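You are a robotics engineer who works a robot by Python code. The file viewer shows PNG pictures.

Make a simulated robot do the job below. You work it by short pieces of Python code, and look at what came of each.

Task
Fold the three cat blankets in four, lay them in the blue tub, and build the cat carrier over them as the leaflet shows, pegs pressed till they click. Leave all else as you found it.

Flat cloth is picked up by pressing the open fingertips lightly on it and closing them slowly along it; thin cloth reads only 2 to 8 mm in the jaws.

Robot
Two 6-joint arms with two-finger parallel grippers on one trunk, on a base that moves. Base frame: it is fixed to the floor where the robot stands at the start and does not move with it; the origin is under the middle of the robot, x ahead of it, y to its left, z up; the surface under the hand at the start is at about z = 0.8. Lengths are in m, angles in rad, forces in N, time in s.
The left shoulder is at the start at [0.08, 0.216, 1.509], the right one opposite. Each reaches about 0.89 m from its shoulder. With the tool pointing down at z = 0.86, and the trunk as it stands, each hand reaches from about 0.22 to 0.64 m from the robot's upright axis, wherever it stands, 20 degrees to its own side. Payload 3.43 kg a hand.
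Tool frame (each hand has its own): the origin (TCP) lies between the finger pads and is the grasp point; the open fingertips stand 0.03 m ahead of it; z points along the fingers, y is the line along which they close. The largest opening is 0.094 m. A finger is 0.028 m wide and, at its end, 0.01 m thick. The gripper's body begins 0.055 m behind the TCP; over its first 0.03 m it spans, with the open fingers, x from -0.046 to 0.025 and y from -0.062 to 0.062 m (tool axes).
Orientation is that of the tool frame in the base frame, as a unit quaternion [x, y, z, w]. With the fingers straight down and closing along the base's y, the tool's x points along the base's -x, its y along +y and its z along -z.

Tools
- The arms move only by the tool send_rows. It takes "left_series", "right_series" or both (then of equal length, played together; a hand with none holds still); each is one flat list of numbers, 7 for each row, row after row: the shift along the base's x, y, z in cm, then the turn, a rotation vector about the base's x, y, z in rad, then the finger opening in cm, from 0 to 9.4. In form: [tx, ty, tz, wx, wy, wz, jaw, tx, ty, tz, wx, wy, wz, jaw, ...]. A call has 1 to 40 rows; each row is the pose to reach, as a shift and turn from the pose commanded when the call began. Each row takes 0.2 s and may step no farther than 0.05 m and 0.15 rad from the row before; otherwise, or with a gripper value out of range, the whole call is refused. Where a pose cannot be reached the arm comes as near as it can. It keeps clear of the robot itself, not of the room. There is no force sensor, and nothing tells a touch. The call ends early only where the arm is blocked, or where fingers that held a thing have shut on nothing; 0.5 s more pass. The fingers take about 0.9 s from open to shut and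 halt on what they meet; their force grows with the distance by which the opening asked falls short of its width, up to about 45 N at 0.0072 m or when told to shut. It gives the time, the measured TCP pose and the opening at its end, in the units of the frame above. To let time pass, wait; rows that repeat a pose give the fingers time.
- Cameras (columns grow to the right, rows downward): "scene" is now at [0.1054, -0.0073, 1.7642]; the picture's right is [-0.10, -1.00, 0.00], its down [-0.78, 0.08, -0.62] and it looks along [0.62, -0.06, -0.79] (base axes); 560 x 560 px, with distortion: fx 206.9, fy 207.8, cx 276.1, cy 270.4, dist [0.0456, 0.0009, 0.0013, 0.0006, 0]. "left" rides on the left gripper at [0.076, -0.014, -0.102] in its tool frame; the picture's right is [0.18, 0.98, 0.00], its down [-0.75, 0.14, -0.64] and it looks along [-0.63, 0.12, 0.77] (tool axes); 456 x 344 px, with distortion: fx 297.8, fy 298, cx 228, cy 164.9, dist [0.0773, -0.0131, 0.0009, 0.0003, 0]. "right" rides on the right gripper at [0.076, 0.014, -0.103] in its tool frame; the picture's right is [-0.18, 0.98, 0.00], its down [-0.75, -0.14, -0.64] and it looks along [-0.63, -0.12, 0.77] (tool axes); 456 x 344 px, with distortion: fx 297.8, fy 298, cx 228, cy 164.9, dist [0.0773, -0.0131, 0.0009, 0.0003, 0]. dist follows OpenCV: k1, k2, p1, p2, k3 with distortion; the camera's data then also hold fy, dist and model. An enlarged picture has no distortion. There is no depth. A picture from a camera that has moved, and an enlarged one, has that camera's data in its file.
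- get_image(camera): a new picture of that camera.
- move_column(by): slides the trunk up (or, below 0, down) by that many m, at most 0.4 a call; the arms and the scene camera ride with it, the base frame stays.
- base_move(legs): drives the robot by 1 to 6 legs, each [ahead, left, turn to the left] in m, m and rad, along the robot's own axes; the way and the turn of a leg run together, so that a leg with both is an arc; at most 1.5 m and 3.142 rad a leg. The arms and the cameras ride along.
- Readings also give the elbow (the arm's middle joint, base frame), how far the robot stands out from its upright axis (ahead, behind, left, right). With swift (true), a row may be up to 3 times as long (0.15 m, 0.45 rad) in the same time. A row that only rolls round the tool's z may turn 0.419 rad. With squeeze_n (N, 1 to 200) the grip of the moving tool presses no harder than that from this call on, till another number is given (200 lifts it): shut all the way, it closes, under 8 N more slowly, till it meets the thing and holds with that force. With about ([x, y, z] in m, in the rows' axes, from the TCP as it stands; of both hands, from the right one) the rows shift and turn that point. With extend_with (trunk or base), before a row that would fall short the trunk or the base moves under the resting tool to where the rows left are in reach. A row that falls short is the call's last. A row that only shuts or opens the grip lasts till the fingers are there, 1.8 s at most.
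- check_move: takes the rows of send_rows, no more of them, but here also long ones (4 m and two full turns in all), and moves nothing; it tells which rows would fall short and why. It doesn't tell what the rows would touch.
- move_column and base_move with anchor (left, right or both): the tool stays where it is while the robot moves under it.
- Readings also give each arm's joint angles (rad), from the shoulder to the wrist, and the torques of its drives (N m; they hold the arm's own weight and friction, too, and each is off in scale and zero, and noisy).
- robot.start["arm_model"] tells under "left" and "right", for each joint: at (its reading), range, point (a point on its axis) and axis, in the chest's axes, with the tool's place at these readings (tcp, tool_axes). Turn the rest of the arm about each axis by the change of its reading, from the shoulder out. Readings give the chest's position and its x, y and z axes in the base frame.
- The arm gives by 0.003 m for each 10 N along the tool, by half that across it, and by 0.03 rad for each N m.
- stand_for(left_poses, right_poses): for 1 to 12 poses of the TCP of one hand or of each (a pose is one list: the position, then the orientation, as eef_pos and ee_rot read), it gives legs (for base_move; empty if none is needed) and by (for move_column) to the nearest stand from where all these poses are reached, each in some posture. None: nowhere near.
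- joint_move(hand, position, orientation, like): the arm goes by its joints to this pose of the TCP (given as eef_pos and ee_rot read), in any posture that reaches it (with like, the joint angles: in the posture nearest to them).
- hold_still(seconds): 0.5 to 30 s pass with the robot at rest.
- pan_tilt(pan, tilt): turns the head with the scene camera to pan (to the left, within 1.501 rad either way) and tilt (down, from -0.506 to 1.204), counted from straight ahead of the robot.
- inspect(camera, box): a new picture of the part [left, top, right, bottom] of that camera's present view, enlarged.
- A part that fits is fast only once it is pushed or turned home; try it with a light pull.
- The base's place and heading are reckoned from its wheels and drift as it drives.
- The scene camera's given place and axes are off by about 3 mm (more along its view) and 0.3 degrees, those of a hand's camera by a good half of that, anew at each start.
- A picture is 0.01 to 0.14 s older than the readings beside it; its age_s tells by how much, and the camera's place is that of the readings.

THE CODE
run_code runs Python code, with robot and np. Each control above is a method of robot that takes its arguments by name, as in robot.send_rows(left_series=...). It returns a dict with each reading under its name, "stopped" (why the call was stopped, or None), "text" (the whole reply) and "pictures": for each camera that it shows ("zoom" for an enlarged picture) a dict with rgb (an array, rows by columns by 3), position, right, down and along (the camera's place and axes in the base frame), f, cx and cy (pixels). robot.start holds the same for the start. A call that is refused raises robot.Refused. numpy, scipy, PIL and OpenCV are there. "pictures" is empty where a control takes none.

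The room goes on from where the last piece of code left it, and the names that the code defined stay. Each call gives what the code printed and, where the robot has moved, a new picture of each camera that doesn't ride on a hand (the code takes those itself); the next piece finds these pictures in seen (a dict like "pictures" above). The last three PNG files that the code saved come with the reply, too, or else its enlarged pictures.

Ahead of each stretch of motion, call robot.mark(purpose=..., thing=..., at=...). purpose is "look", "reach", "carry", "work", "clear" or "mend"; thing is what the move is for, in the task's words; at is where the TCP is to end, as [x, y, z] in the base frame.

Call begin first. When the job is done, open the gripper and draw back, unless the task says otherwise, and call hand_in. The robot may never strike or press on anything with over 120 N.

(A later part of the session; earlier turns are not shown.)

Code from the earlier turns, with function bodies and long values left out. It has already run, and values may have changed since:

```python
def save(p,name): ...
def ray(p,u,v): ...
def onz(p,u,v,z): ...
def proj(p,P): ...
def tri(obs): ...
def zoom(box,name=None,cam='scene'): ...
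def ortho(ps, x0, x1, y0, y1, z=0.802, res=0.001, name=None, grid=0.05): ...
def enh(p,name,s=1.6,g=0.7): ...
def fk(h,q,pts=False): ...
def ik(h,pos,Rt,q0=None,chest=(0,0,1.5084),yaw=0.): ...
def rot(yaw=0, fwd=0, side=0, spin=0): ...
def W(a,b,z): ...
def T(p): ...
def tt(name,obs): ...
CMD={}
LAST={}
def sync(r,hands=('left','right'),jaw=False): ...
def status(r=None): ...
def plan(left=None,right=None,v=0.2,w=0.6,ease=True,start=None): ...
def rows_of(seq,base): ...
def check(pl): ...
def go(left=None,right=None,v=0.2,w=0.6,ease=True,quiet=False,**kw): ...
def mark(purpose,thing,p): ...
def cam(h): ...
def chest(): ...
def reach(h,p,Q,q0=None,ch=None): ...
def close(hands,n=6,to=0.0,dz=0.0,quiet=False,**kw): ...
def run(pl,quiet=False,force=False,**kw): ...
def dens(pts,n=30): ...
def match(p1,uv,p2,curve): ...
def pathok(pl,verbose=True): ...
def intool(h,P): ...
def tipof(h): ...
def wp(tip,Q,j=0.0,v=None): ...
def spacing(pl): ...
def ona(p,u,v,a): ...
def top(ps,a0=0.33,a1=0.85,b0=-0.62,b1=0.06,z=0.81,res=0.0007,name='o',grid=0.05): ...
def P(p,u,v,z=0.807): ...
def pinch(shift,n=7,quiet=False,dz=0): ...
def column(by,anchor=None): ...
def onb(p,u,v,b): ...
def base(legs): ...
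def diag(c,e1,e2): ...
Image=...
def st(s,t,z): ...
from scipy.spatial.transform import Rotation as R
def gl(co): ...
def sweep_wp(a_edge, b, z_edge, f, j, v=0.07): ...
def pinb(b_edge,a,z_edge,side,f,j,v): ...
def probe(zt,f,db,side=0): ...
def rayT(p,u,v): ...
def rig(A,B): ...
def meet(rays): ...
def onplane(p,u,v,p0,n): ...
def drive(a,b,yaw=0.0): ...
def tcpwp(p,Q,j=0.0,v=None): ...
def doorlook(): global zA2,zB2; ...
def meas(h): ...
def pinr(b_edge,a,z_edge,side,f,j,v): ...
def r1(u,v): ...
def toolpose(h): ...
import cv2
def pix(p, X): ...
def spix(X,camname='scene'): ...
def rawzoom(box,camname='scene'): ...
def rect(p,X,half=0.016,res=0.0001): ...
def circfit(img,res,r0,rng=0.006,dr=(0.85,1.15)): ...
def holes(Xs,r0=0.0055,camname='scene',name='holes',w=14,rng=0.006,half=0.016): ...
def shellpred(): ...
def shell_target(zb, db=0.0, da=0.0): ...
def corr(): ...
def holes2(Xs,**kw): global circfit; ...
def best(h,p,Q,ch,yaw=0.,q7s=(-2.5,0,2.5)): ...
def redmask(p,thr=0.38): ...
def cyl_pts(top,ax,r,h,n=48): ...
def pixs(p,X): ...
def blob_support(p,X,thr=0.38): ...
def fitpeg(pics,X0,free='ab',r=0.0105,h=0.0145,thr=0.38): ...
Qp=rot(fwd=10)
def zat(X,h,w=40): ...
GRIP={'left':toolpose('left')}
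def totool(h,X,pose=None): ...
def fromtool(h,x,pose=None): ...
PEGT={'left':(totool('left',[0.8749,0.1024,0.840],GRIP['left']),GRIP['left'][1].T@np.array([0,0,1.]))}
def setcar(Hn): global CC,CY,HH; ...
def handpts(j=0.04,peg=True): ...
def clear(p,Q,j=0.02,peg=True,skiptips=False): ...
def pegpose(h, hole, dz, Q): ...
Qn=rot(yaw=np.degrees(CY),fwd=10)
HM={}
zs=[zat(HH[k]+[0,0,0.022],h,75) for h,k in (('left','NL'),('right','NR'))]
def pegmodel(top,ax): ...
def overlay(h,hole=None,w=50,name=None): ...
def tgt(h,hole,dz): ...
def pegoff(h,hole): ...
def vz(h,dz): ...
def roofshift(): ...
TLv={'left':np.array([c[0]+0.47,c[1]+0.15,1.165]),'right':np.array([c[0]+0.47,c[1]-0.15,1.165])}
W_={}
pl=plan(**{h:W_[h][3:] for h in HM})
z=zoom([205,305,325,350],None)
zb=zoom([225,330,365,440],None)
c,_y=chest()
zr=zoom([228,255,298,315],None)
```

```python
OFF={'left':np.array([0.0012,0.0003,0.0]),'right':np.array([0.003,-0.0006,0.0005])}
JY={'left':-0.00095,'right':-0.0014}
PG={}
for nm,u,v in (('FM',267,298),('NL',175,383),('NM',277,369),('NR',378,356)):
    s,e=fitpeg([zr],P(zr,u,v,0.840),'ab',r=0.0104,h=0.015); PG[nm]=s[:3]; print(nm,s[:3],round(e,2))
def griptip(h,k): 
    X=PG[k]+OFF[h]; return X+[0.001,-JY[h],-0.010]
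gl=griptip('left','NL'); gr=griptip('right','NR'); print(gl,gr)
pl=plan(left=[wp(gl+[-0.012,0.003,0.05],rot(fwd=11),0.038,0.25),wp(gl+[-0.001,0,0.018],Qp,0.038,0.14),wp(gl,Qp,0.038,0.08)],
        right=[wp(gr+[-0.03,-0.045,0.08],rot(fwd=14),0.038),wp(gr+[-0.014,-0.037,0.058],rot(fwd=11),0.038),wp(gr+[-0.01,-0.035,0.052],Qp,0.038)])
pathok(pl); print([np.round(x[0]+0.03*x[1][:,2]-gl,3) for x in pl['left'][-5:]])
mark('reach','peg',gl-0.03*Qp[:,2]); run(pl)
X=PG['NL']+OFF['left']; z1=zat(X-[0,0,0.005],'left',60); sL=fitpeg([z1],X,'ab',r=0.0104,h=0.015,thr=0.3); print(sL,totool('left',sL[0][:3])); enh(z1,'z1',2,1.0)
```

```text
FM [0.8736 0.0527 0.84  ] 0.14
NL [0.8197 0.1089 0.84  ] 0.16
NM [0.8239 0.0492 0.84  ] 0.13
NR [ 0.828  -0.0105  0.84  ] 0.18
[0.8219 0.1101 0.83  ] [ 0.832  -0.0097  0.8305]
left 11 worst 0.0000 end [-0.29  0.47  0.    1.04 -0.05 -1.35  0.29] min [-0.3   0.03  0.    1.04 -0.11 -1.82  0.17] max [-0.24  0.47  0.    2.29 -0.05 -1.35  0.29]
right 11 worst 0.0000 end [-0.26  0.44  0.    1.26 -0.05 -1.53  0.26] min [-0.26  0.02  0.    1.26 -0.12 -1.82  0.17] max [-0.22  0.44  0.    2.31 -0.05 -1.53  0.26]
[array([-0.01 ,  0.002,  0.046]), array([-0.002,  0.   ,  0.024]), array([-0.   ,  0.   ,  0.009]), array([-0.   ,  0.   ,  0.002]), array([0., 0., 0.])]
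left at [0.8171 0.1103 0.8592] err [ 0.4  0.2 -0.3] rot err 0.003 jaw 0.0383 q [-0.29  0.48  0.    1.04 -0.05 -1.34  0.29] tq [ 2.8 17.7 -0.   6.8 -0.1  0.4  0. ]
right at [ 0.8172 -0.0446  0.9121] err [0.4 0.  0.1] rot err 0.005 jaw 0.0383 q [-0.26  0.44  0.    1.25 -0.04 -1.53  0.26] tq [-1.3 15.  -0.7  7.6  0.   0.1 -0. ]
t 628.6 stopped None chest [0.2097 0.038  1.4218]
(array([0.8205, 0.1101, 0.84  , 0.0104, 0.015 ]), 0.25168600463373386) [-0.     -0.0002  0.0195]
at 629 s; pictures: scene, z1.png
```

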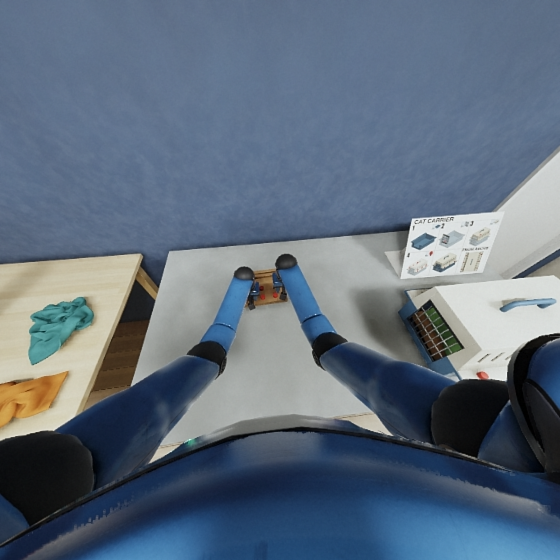

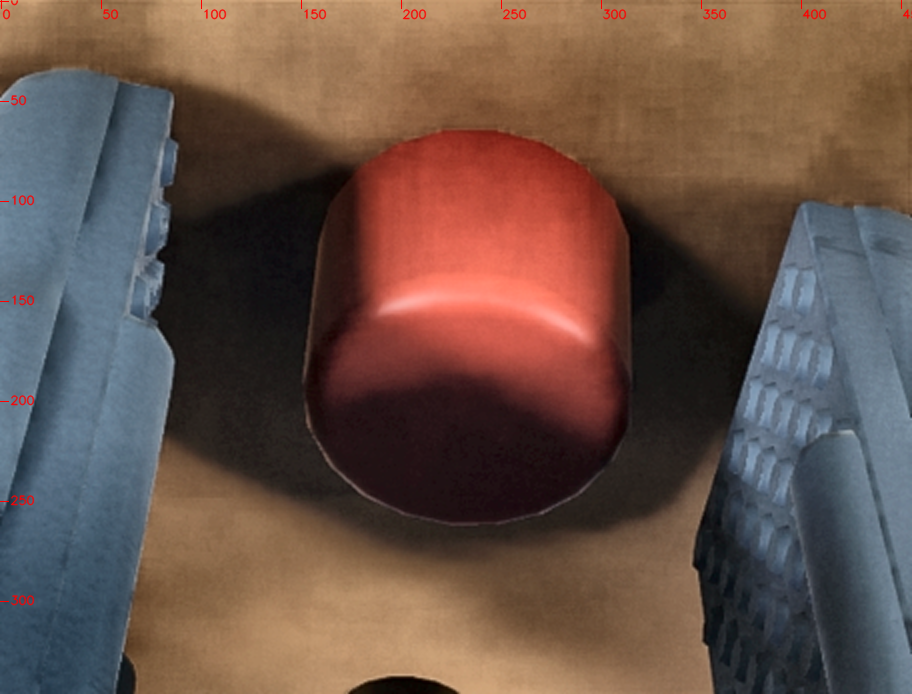

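```python
close(['left'],n=3,to=0.0,quiet=True); jw=LAST['r']['left_gripper_width']; print(jw); assert 0.016<jw<0.022
GRIP['left']=toolpose('left'); x=totool('left',sL[0][:3],GRIP['left']); x[1]=JY['left']; PEGT['left']=(x,GRIP['left'][1].T@np.array([0,0,1.])); print(PEGT['left'])
c,_y=chest(); SG={'left':-1,'right':1}
TV={h:np.array([c[0]+0.47,c[1]-SG[h]*0.15,c[2]-0.342]) for h in SG}
zr2=zat(PG['NR']+OFF['right']-[0,0,0.005],'right'); sR=fitpeg([zr2],PG['NR']+OFF['right'],'ab',r=0.0104,h=0.015); print(sR)
gr=sR[0][:3]+[0.001,-JY['right'],-0.010]
pl=plan(left=[wp(gl+[0,0,0.022],Qp,0.0,0.08),wp(gl+[-0.004,0.004,0.045],rot(fwd=10,spin=-3),0.0,0.15),(TV['left']*0.6+0.4*(gl+[0,0.02,0.08]),rot(fwd=21,spin=-55),0.0,0.25),(TV['left'],rot(fwd=30,spin=-95),0.0,0.25)],
        right=[None,None,wp(gr+[-0.002,-0.002,0.028],Qp,0.038),wp(gr,Qp,0.038)],w=0.72)
pathok(pl); print([np.round(x[0]+0.03*x[1][:,2]-gr,3) for x in pl['right'][-7:]])
print('gap',[round(float(np.linalg.norm(a_[0]-b_[0])),3) for a_,b_ in zip(pl['left'],pl['right'])])
mark('reach','peg',gr-0.03*Qp[:,2]); run(pl)
X=sR[0][:3]; z1=zat(X-[0,0,0.005],'right',60); sR=fitpeg([z1],X,'ab',r=0.0104,h=0.015,thr=0.3); print(sR,totool('right',sR[0][:3])); enh(z1,'z1',2,1.0)
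```

```text
0.0186
(array([ 0.    , -0.0009,  0.0203]), array([-0.1758, -0.0018, -0.9844]))
(array([ 0.8308, -0.0109,  0.8405,  0.0104,  0.015 ]), 0.07445241185589928)
left 16 worst 0.0000 end [-0.23  0.02  0.    2.33 -0.12 -1.84 -1.49] min [-0.29  0.02  0.    1.05 -0.12 -1.84 -1.49] max [-0.23  0.47  0.    2.33 -0.05 -1.36  0.29]
right 16 worst 0.0000 end [-0.32  0.53  0.    0.95 -0.06 -1.31  0.33] min [-0.32  0.44  0.    0.95 -0.06 -1.53  0.26] max [-0.26  0.53  0.    1.26 -0.05 -1.31  0.33]
[array([-0.002, -0.002,  0.028]), array([-0.001, -0.001,  0.023]), array([-0.001, -0.001,  0.018]), array([-0.   , -0.   ,  0.012]), array([-0.   , -0.   ,  0.006]), array([-0.   , -0.   ,  0.002]), array([ 0., -0., -0.])]
gap [0.162, 0.159, 0.158, 0.161, 0.167, 0.175, 0.186, 0.199, 0.216, 0.234, 0.253, 0.272, 0.291, 0.311, 0.325, 0.33]
left at [0.6796 0.1883 1.0799] err [-0.1  0.4  0.1] rot err 0.003 jaw 0.0186 q [-0.23  0.02  0.    2.33 -0.12 -1.84 -1.49] tq [ 2.2  9.1  0.   5.6 -0.3  0.8  0.1]
right at [ 0.8269 -0.0095  0.86  ] err [ 0.4  0.1 -0. ] rot err 0.004 jaw 0.0383 q [-0.32  0.53  0.    0.95 -0.05 -1.32  0.33] tq [-1.2 16.5 -0.8  7.3 -0.1  0.1 -0.1]
t 633.9 stopped None chest [0.2097 0.0379 1.4218]
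(array([ 0.8306, -0.0112,  0.8405,  0.0104,  0.015 ]), 0.16303022624847072) [-0.0003 -0.0018  0.0198]
at 634 s; pictures: scene, z1.png
```

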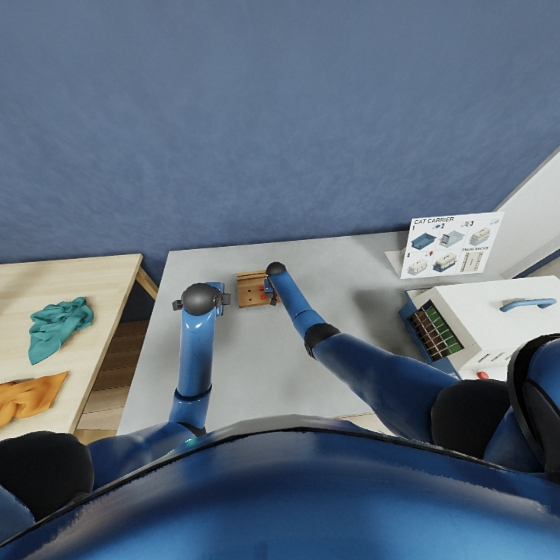

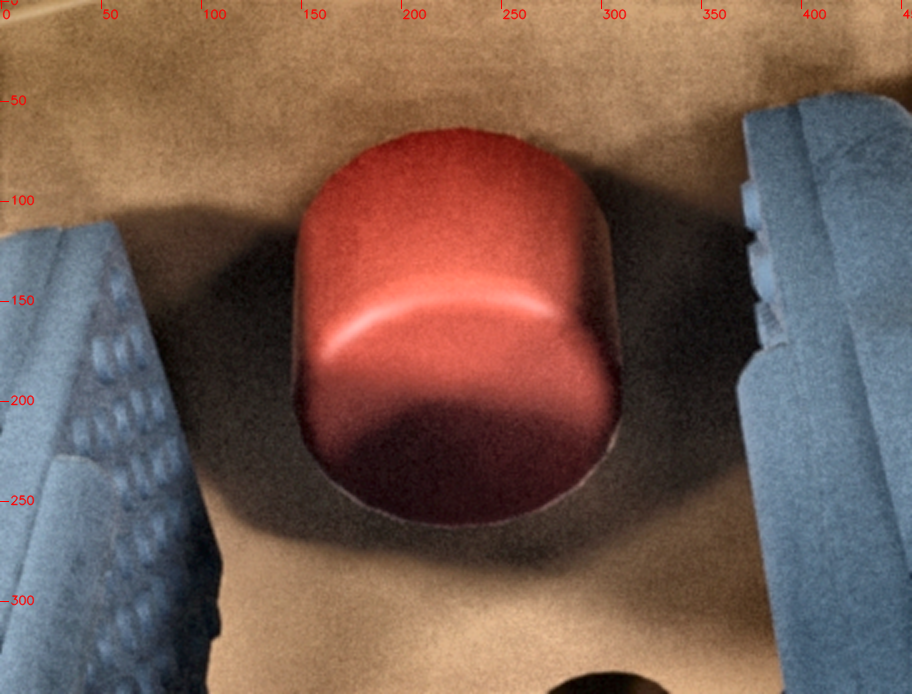

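```python
close(['right'],n=3,to=0.0,quiet=True); jw=LAST['r']['right_gripper_width']; print(jw); assert 0.016<jw<0.022
GRIP['right']=toolpose('right'); x=totool('right',sR[0][:3],GRIP['right']); x[1]=JY['right']; PEGT['right']=(x,GRIP['right'][1].T@np.array([0,0,1.])); print(PEGT['right'])
pl=plan(right=[wp(gr+[0,0,0.022],Qp,0.0,0.08),wp(gr+[-0.004,-0.004,0.045],rot(fwd=10,spin=3),0.0,0.15),(TV['right']*0.6+0.4*(gr+[0,-0.02,0.08]),rot(fwd=21,spin=55),0.0,0.25),(TV['right'],rot(fwd=30,spin=95),0.0,0.25)],w=0.72)
mark('carry','pegs',(0.74,-0.62,0.99)); run(pl)
column(0.085)
Image.fromarray(np.hstack([overlay(h)[0] for h in ('left','right')])).save('ov.png')
z=zoom([385,265,545,400],None); enh(z,'car',2,1.0)
```

```text
0.0186
(array([-0.0004, -0.0014,  0.0198]), array([-0.1698, -0.0004, -0.9855]))
left at [0.6797 0.188  1.0799] err [0.  0.1 0.1] rot err 0.005 jaw 0.0186 q [-0.23  0.02  0.    2.33 -0.12 -1.84 -1.49] tq [ 2.6  8.9  0.   5.8 -0.2  0.7  0. ]
right at [ 0.6791 -0.1127  1.0801] err [-0.6 -0.6  0.3] rot err 0.002 jaw 0.0186 q [-0.22  0.01  0.    2.34 -0.11 -1.84 -1.49] tq [-1.4  7.9 -0.4  5.8 -0.1  0.6 -0. ]
t 639.2 stopped None chest [0.2094 0.0379 1.4218]
left at [0.6791 0.1882 1.1643] err [-0.6  0.3 -0.6] rot err 0.005 jaw 0.0189 q [-0.23  0.02  0.    2.33 -0.12 -1.83 -1.49] tq [ 2.4  9.3  0.   6.2 -0.2  0.7  0. ]
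right at [ 0.6792 -0.112   1.1645] err [-0.5  0.1 -0.4] rot err 0.005 jaw 0.0186 q [-0.22  0.01  0.    2.34 -0.12 -1.83 -1.49] tq [-1.1  7.6 -0.9  6.3 -0.1  0.5 -0.1]
t 640.8 stopped None chest [0.2092 0.0379 1.5069]
at 641 s; pictures: scene, ov.png, car.png
```

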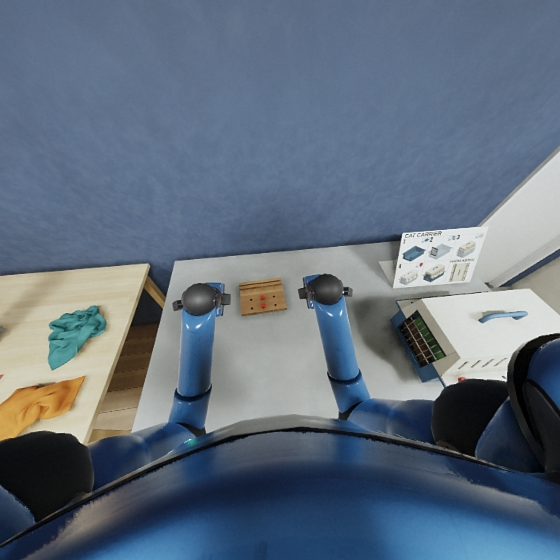

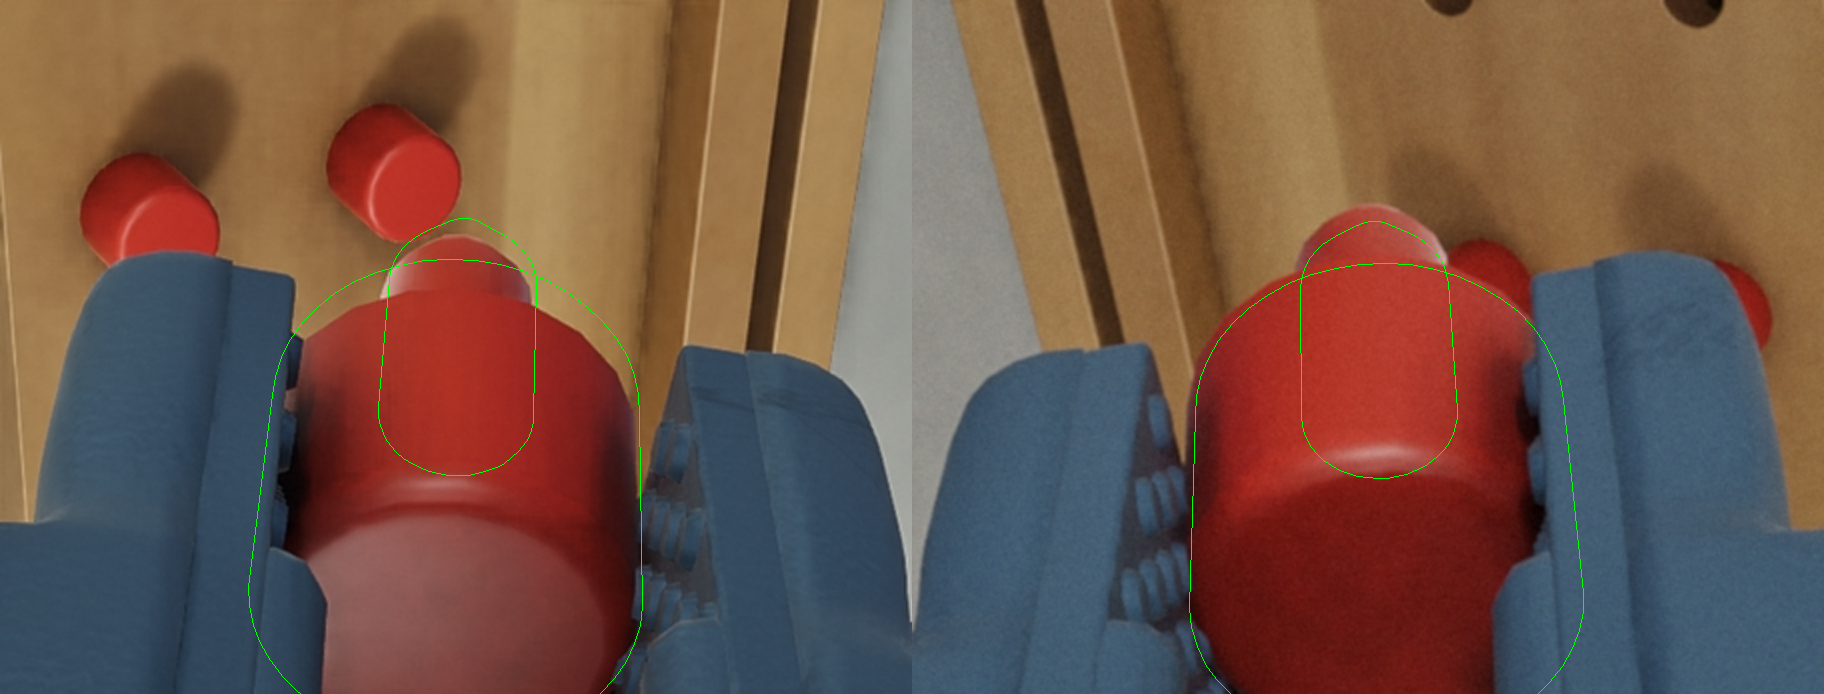

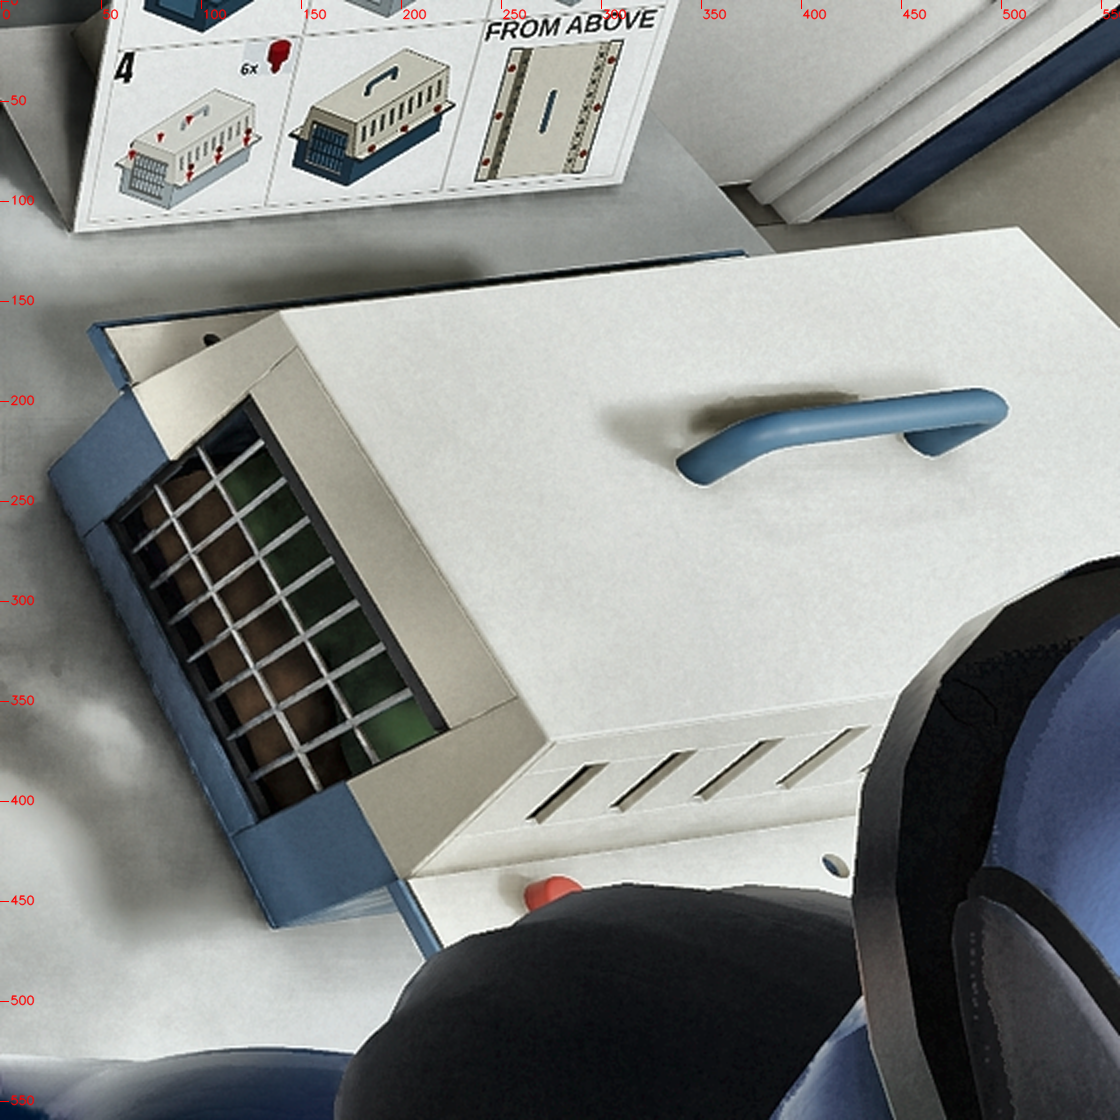

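```python
zn=[zat(fromtool(h,PEGT[h][0]+[0.002,0,0.012]),h,75) for h in ('left','right')]
def gm(z_,g=0.6): return (255*(z_['rgb']/255.)**g).astype(np.uint8)
im=np.vstack([np.hstack([gm(z_)[40:,130:330] for z_ in zs]),np.hstack([gm(z_)[:300,130:330] for z_ in zn])])
im=cv2.resize(im,None,fx=2.5,fy=2.5,interpolation=cv2.INTER_CUBIC); Image.fromarray(im).save('cmp.png'); print(im.shape,[z_['f'] for z_ in zs+zn],zs[0]['rgb'].shape)
for nm,u,v in (('farL',141,155),('farR',509,113.5),('nearL',277,370)): print(nm,P(z,u,v,1.055))
print('NM hole',P(z,417.5,432.5,0.926),'FL hole',P(z,106,171,0.926))
```

```text
(1518, 1000, 3) [909.7, 909.7, 909.2, 909.7] (347, 456, 3)
farL [ 0.682  -0.5644  1.055 ]
farR [ 0.6958 -0.9804  1.055 ]
nearL [ 0.4676 -0.5717  1.055 ]
NM hole [ 0.4279 -0.7811  0.926 ] FL hole [ 0.7316 -0.62    0.926 ]
at 641 s; pictures: cmp.png
```

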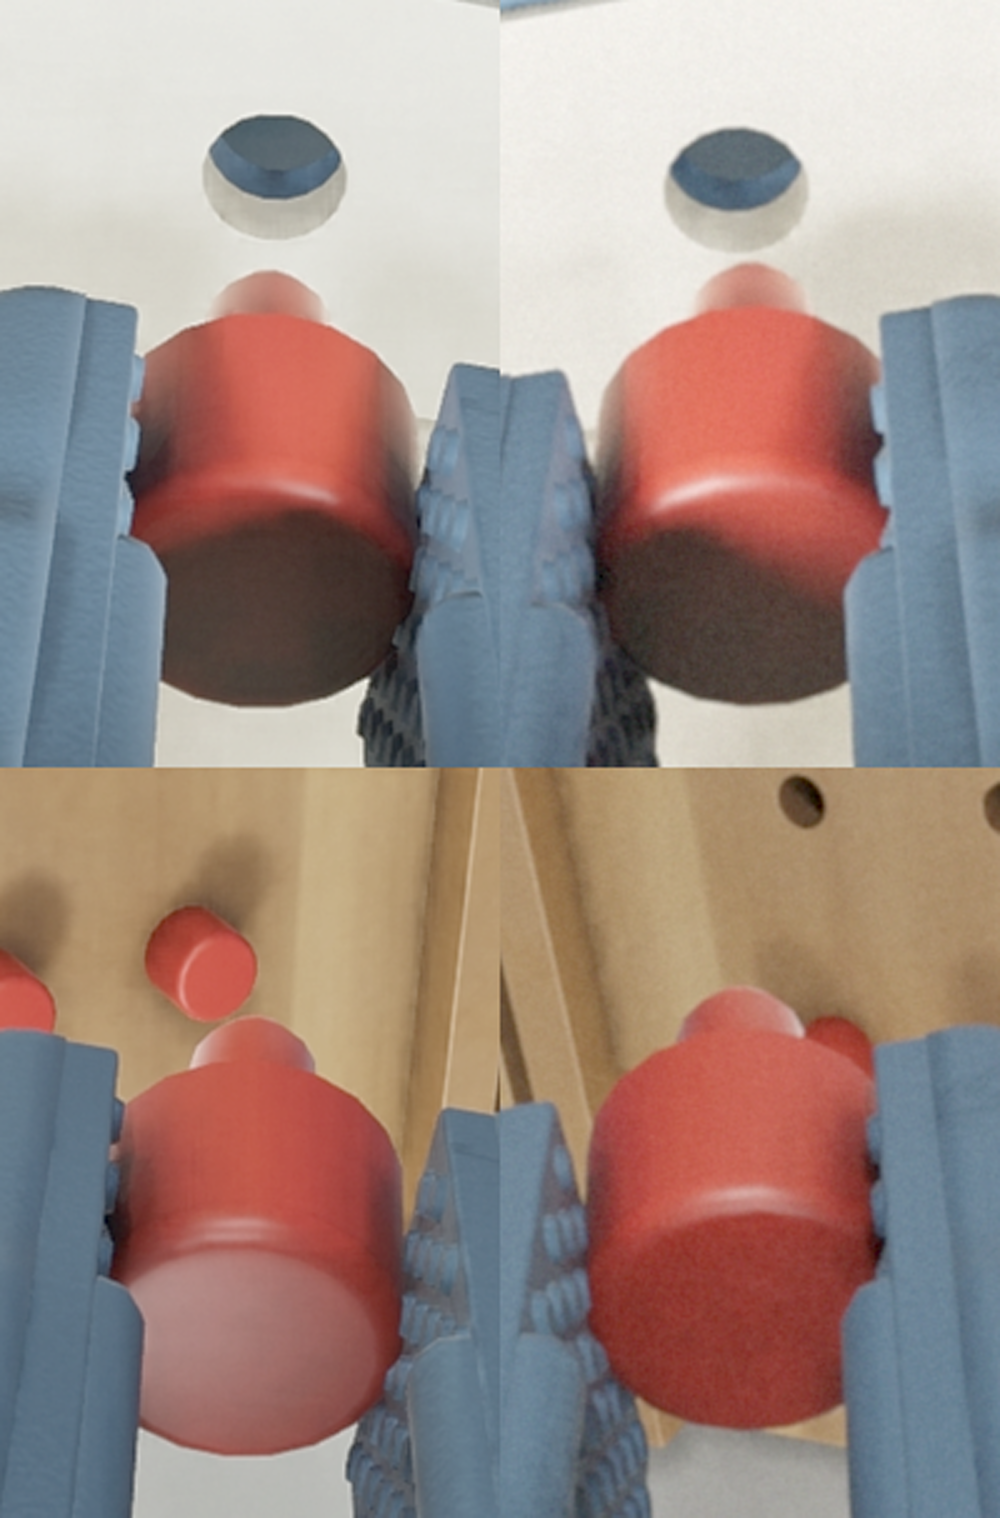

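```python
PEGT['left']=(np.array([-0.0011,-0.00095,0.0203]),PEGT['left'][1]); PEGT['right']=(np.array([-0.0011,-0.0014,0.0198]),PEGT['right'][1])
r_=robot.get_image(camera='left'); print(list(r_.keys()))
mark('carry','pegs',(0.74,-0.62,0.99))
drive(0.198,-0.77,0.033)
z=zoom([190,280,340,420],None); enh(z,'car',2,1.0)
```

```text
['stopped', 'text', 'taken', 'pictures']
left at [ 0.6781 -0.5999  1.1648] err [0. 0. 0.] rot err 0.000 jaw 0.0189 q [-0.23  0.02  0.    2.33 -0.12 -1.84 -1.49] tq [ 2.6  8.7 -0.1  6.  -0.2  0.8  0. ]
right at [ 0.6876 -0.8999  1.1649] err [0. 0. 0.] rot err 0.000 jaw 0.0186 q [-0.22  0.01  0.    2.34 -0.12 -1.84 -1.49] tq [-1.2  7.6 -0.2  6.2 -0.1  0.6 -0.1]
t 646.5 stopped None chest [ 0.2131 -0.7651  1.507 ]
[0.1059, -0.7884, -0.094] (array([ 0.2131, -0.7651,  1.507 ]), np.float64(0.03843589061449029))
stopped None
at 647 s; pictures: scene, car.png
```

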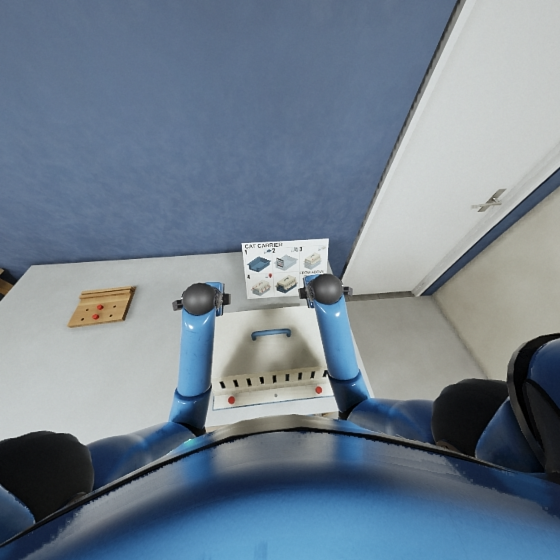

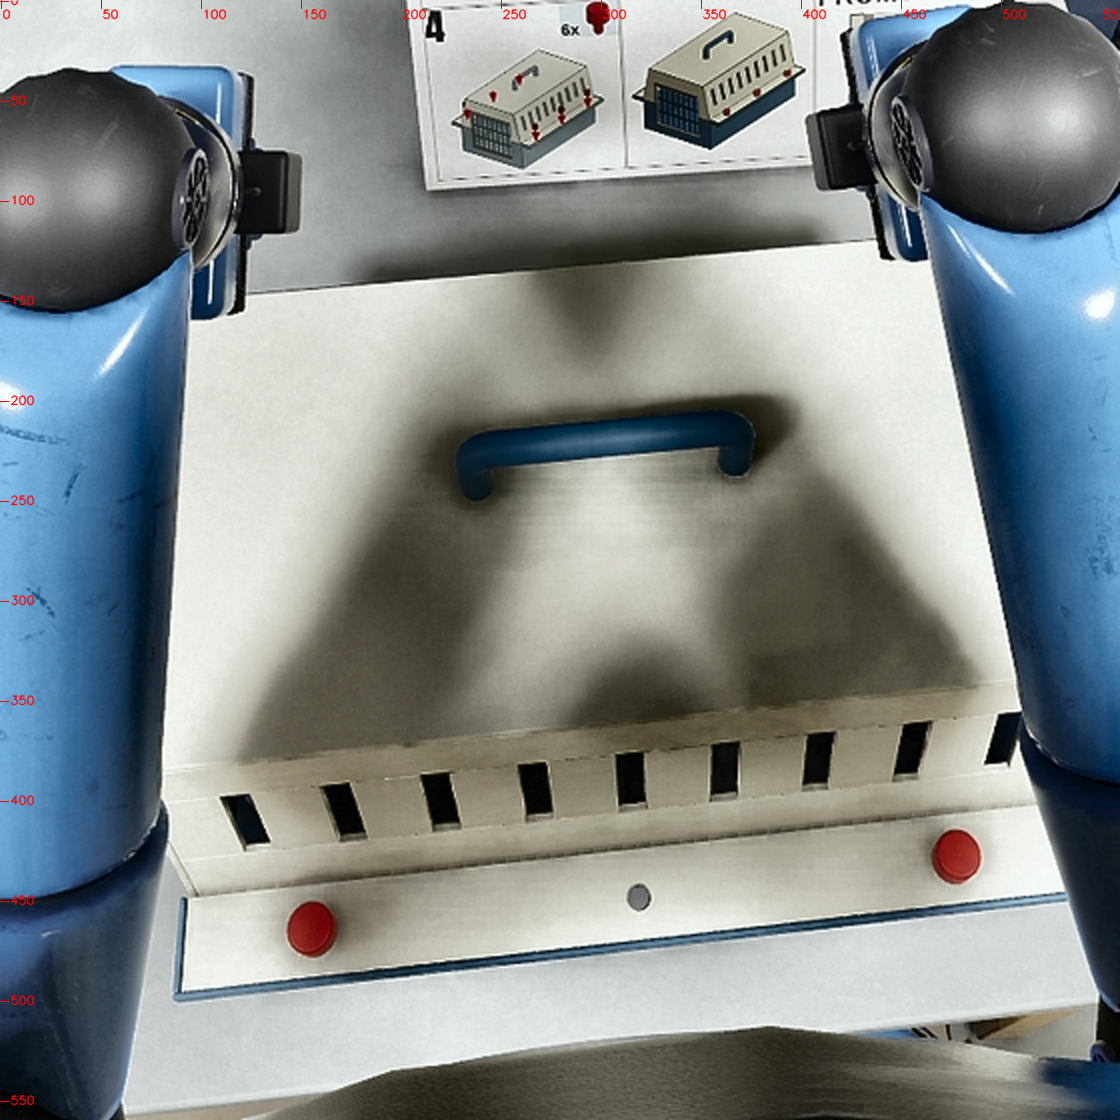

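```python
a_=fitpeg([z],P(z,155,463,0.942),'ab',r=0.0104,h=0.015); b_=fitpeg([z],P(z,478,427,0.942),'ab',r=0.0104,h=0.015); print(a_,b_)
hm=holes([P(z,319,448,0.926)],name='holes'); print(hm)
setcar(np.array([[*a_[0][:2],0.926],[*b_[0][:2],0.926]])); print(HH)
cy=np.degrees(CY)
QF={'left':rot(yaw=cy+183,fwd=10),'right':rot(yaw=cy+176,fwd=10)}
KF={'left':'FL','right':'FR'}
hv={h:pegpose(h,HH[KF[h]]+[0.002,0,0],0.034,QF[h]) for h in KF}
W_={}
for h in KF:
    s=SG[h]
    W_[h]=[(np.array([hv[h][0]-0.004,hv[h][1]*0.6+CMD[h][0][1]*0.4,1.135]),rot(yaw=cy,fwd=19,spin=s*140),0.0),
           (np.array([hv[h][0]+0.018,hv[h][1],1.065]),rot(yaw=cy,fwd=2,spin=s*168),0.0),
           (hv[h],QF[h],0.0)]
pl=plan(**W_,v=0.2,w=0.7); pathok(pl)
for h in pl:
    print(h,[round(clear(*x[:2]),3) for x in pl[h]])
    for dz in (0,-0.008): print(reach(h,pegpose(h,HH[KF[h]],dz,QF[h]),QF[h],q0=[-0.1,0.4,0,1.3,0,-1.8,-2.9]))
    Ps=pegpose(h,HH[KF[h]],0,QF[h]); print('seated',clear(Ps,QF[h],skiptips=True))
    q,_e=reach(h,Ps,QF[h],q0=[-0.1,0.4,0,1.3,0,-1.8,-2.9]); c,y=chest(); print(np.round(fk(h,q,True)[2][[3,5]]@R.from_euler('z',y).as_matrix().T+c,3))
```

```text
(array([ 0.4255, -0.623 ,  0.942 ,  0.0104,  0.015 ]), 1.7221745051669834) (array([ 0.4379, -0.9222,  0.942 ,  0.0104,  0.015 ]), 2.0283266739574466)
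[[ 0.4297 -0.7731  0.926 ]]
centre [ 0.5859 -0.7662  0.926 ] yaw 2.3829791164059007
{'NL': array([ 0.4255, -0.6228,  0.926 ]), 'NM': array([ 0.4317, -0.7726,  0.926 ]), 'NR': array([ 0.438 , -0.9225,  0.926 ]), 'FL': array([ 0.7338, -0.6099,  0.926 ]), 'FM': array([ 0.74  , -0.7598,  0.926 ]), 'FR': array([ 0.7463, -0.9097,  0.926 ])}
left 14 worst 0.0000 end [-0.16  0.4   0.    1.32  0.04 -1.89 -2.92] min [-0.23  0.03  0.    1.32 -0.11 -1.95 -2.92] max [-0.16  0.4   0.    2.32  0.04 -1.84 -1.52]
right 14 worst 0.0000 end [-0.09  0.39  0.    1.33  0.03 -1.89 -2.97] min [-0.21  0.03  0.    1.33 -0.11 -1.95 -2.97] max [-0.09  0.39  0.    2.33  0.03 -1.84 -1.53]
left [0.068, 0.07, 0.069, 0.066, 0.062, 0.06, 0.058, 0.056, 0.053, 0.053, 0.051, 0.039, 0.02, 0.016]
(array([-0.1615,  0.3973,  0.    ,  1.215 ,  0.0383, -1.7831, -2.9196]), 4.3924580674538783e-10)
(array([-0.1615,  0.3996,  0.    ,  1.1863,  0.0381, -1.7567, -2.9206]), 8.902529012956131e-10)
seated 0.007427942475170731
[[ 0.457 -0.568  1.187]
 [ 0.774 -0.607  1.164]]
right [0.067, 0.069, 0.069, 0.065, 0.062, 0.06, 0.058, 0.055, 0.053, 0.053, 0.051, 0.038, 0.019, 0.014]
(array([-0.0953,  0.3862,  0.    ,  1.2307,  0.0288, -1.7895, -2.9758]), 8.702028370291016e-07)
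(array([-0.0953,  0.3884,  0.    ,  1.2022,  0.0286, -1.7632, -2.9765]), 1.1756227081307025e-06)
seated 0.006077334014910238
[[ 0.47  -0.955  1.185]
 [ 0.786 -0.912  1.163]]
at 647 s; pictures: holes.png
```

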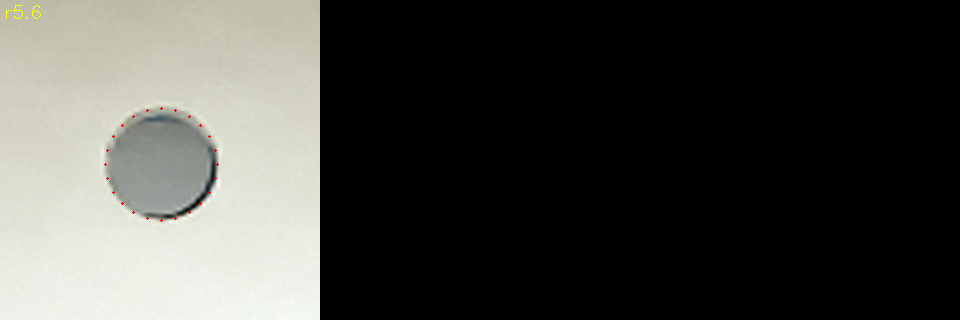

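```python
def scenepeg(X,zt=0.942):
    X=np.array([X[0],X[1],zt]); u=spix(X-[0,0,0.008]); z_=rawzoom([u[0]-20,u[1]-20,u[0]+20,u[1]+20]); s,e=fitpeg([z_],X,'abrh',r=0.0104,h=0.015); return s,e,z_
a_=scenepeg(HH['NL']); b_=scenepeg(HH['NR']); print(a_[:2],b_[:2])
Image.fromarray(np.hstack([a_[2]['rgb'],b_[2]['rgb']])).save('pegs.png')
```

```text
(array([ 0.4244, -0.6232,  0.942 ,  0.0101,  0.0033]), 0.10358477039057856) (array([ 0.4361, -0.922 ,  0.942 ,  0.0101, -0.0026]), 0.07347547819797835)
at 647 s; pictures: pegs.png
```

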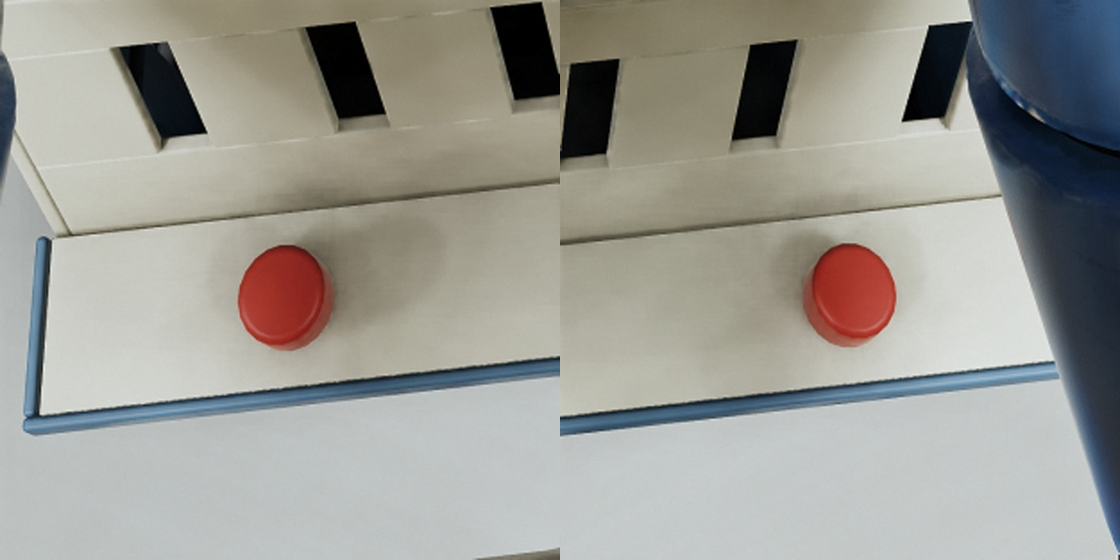

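```python
setcar(np.array([[0.424,-0.6232,0.926],[0.4357,-0.9225,0.926]])); cy=np.degrees(CY)
QF={'left':rot(yaw=cy+180.5,fwd=10.5),'right':rot(yaw=cy+176.5,fwd=10.5)}
hv={h:pegpose(h,HH[KF[h]]+[0.002,0,0],0.034,QF[h]) for h in KF}
def farpath(h,hvh,Qh):
    s=SG[h]
    return [(np.array([hvh[0]-0.004,hvh[1]*0.6+CMD[h][0][1]*0.4,1.135]),rot(yaw=cy,fwd=19,spin=s*140),0.0),
           (np.array([hvh[0]+0.018,hvh[1],1.065]),rot(yaw=cy,fwd=2,spin=s*168),0.0),(hvh,Qh,0.0)]
pl=plan(**{h:farpath(h,hv[h],QF[h]) for h in KF},v=0.2,w=0.7); pathok(pl)
mark('carry','pegs',hv['left']); run(pl)
HM={}
for h in KF:
    HM[h]=holes([HH[KF[h]]],camname=h,w=40,name='h'+h)[0]; print(h,HM[h],HM[h]-HH[KF[h]],'peg',fromtool(h,PEGT[h][0]),toolpose(h)[1]@PEGT[h][1])
Image.fromarray(np.hstack([overlay(h,HM[h])[0] for h in ('left','right')])).save('ov.png')
```

```text
centre [ 0.584  -0.7668  0.926 ] yaw 2.2386216791354943
left 15 worst 0.0000 end [-0.17  0.4   0.    1.31  0.03 -1.89 -2.96] min [-0.23  0.03  0.    1.31 -0.11 -1.95 -2.96] max [-0.17  0.4   0.    2.32  0.03 -1.84 -1.52]
right 15 worst 0.0000 end [-0.09  0.39  0.    1.33  0.03 -1.9  -2.98] min [-0.21  0.02  0.    1.33 -0.11 -1.95 -2.98] max [-0.09  0.39  0.    2.33  0.03 -1.84 -1.52]
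left at [ 0.7387 -0.6117  0.9956] err [-0.5 -0.  -0.2] rot err 0.004 jaw 0.0189 q [-0.17  0.4   0.    1.32  0.04 -1.9  -2.96] tq [ 2.3 16.7  0.   6.2 -0.1 -0.1  0.1]
right at [ 0.7506 -0.9122  0.9954] err [-0.1 -0.1  0.1] rot err 0.005 jaw 0.0186 q [-0.09  0.39  0.    1.34  0.03 -1.9  -2.98] tq [-0.8 13.9 -0.4  7.2 -0.  -0.3 -0. ]
t 650.1 stopped None chest [ 0.213 -0.765  1.507]
left [ 0.7326 -0.6078  0.926 ] [0.0002 0.0031 0.    ] peg [ 0.7339 -0.611   0.9758] [0.0054 0.0039 1.    ]
right [ 0.7437 -0.9088  0.926 ] [-0.0003  0.0019  0.    ] peg [ 0.746  -0.9107  0.9761] [0.0101 0.0008 0.9999]
at 650 s; pictures: scene, hleft.png, hright.png, ov.png
```

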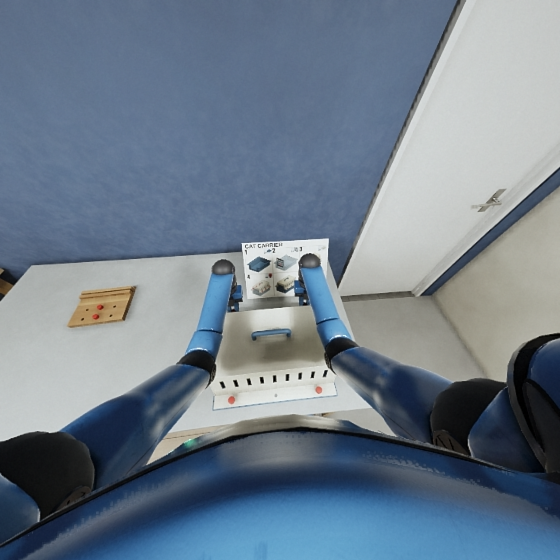

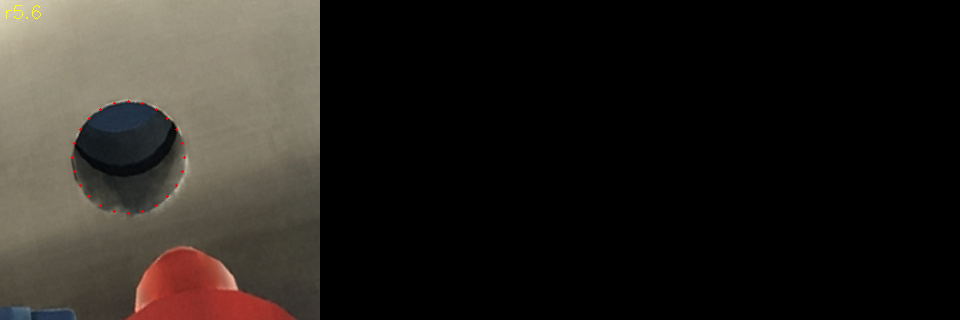

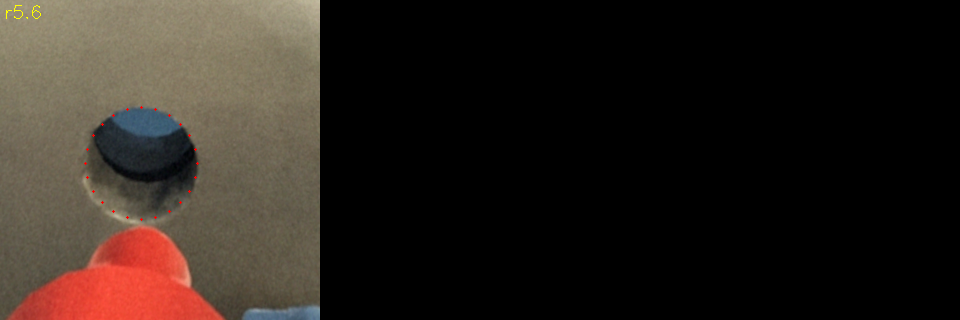

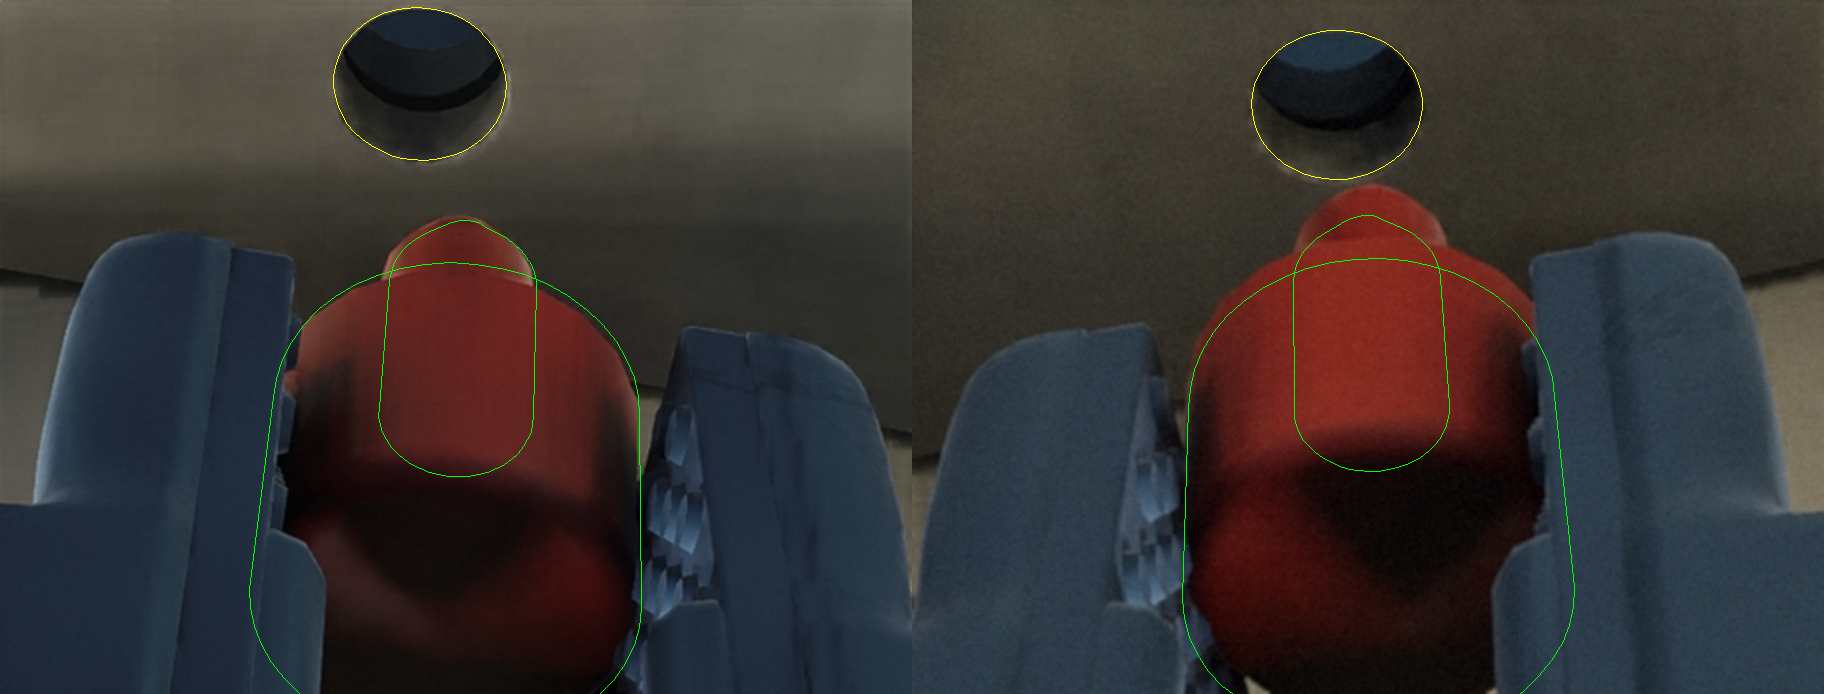

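```python
zf=[zat(HM[h]+[0.006,0,0],h,50) for h in ('left','right')]
def st(a,g=0.7):
    a=a.astype(np.float32); a=(a-np.percentile(a,0.5))/(np.percentile(a,99.5)-np.percentile(a,0.5)); return (255*np.clip(a,0,1)**g).astype(np.uint8)
Image.fromarray(np.hstack([st(z_['rgb']) for z_ in zf])).resize((1824,694),Image.BICUBIC).save('far.png')
Image.fromarray(np.hstack([st(cam(h)['rgb']) for h in ('left','right')])).resize((1824,688),Image.BICUBIC).save('hands.png')
```

```text
at 650 s; pictures: far.png, hands.png
```

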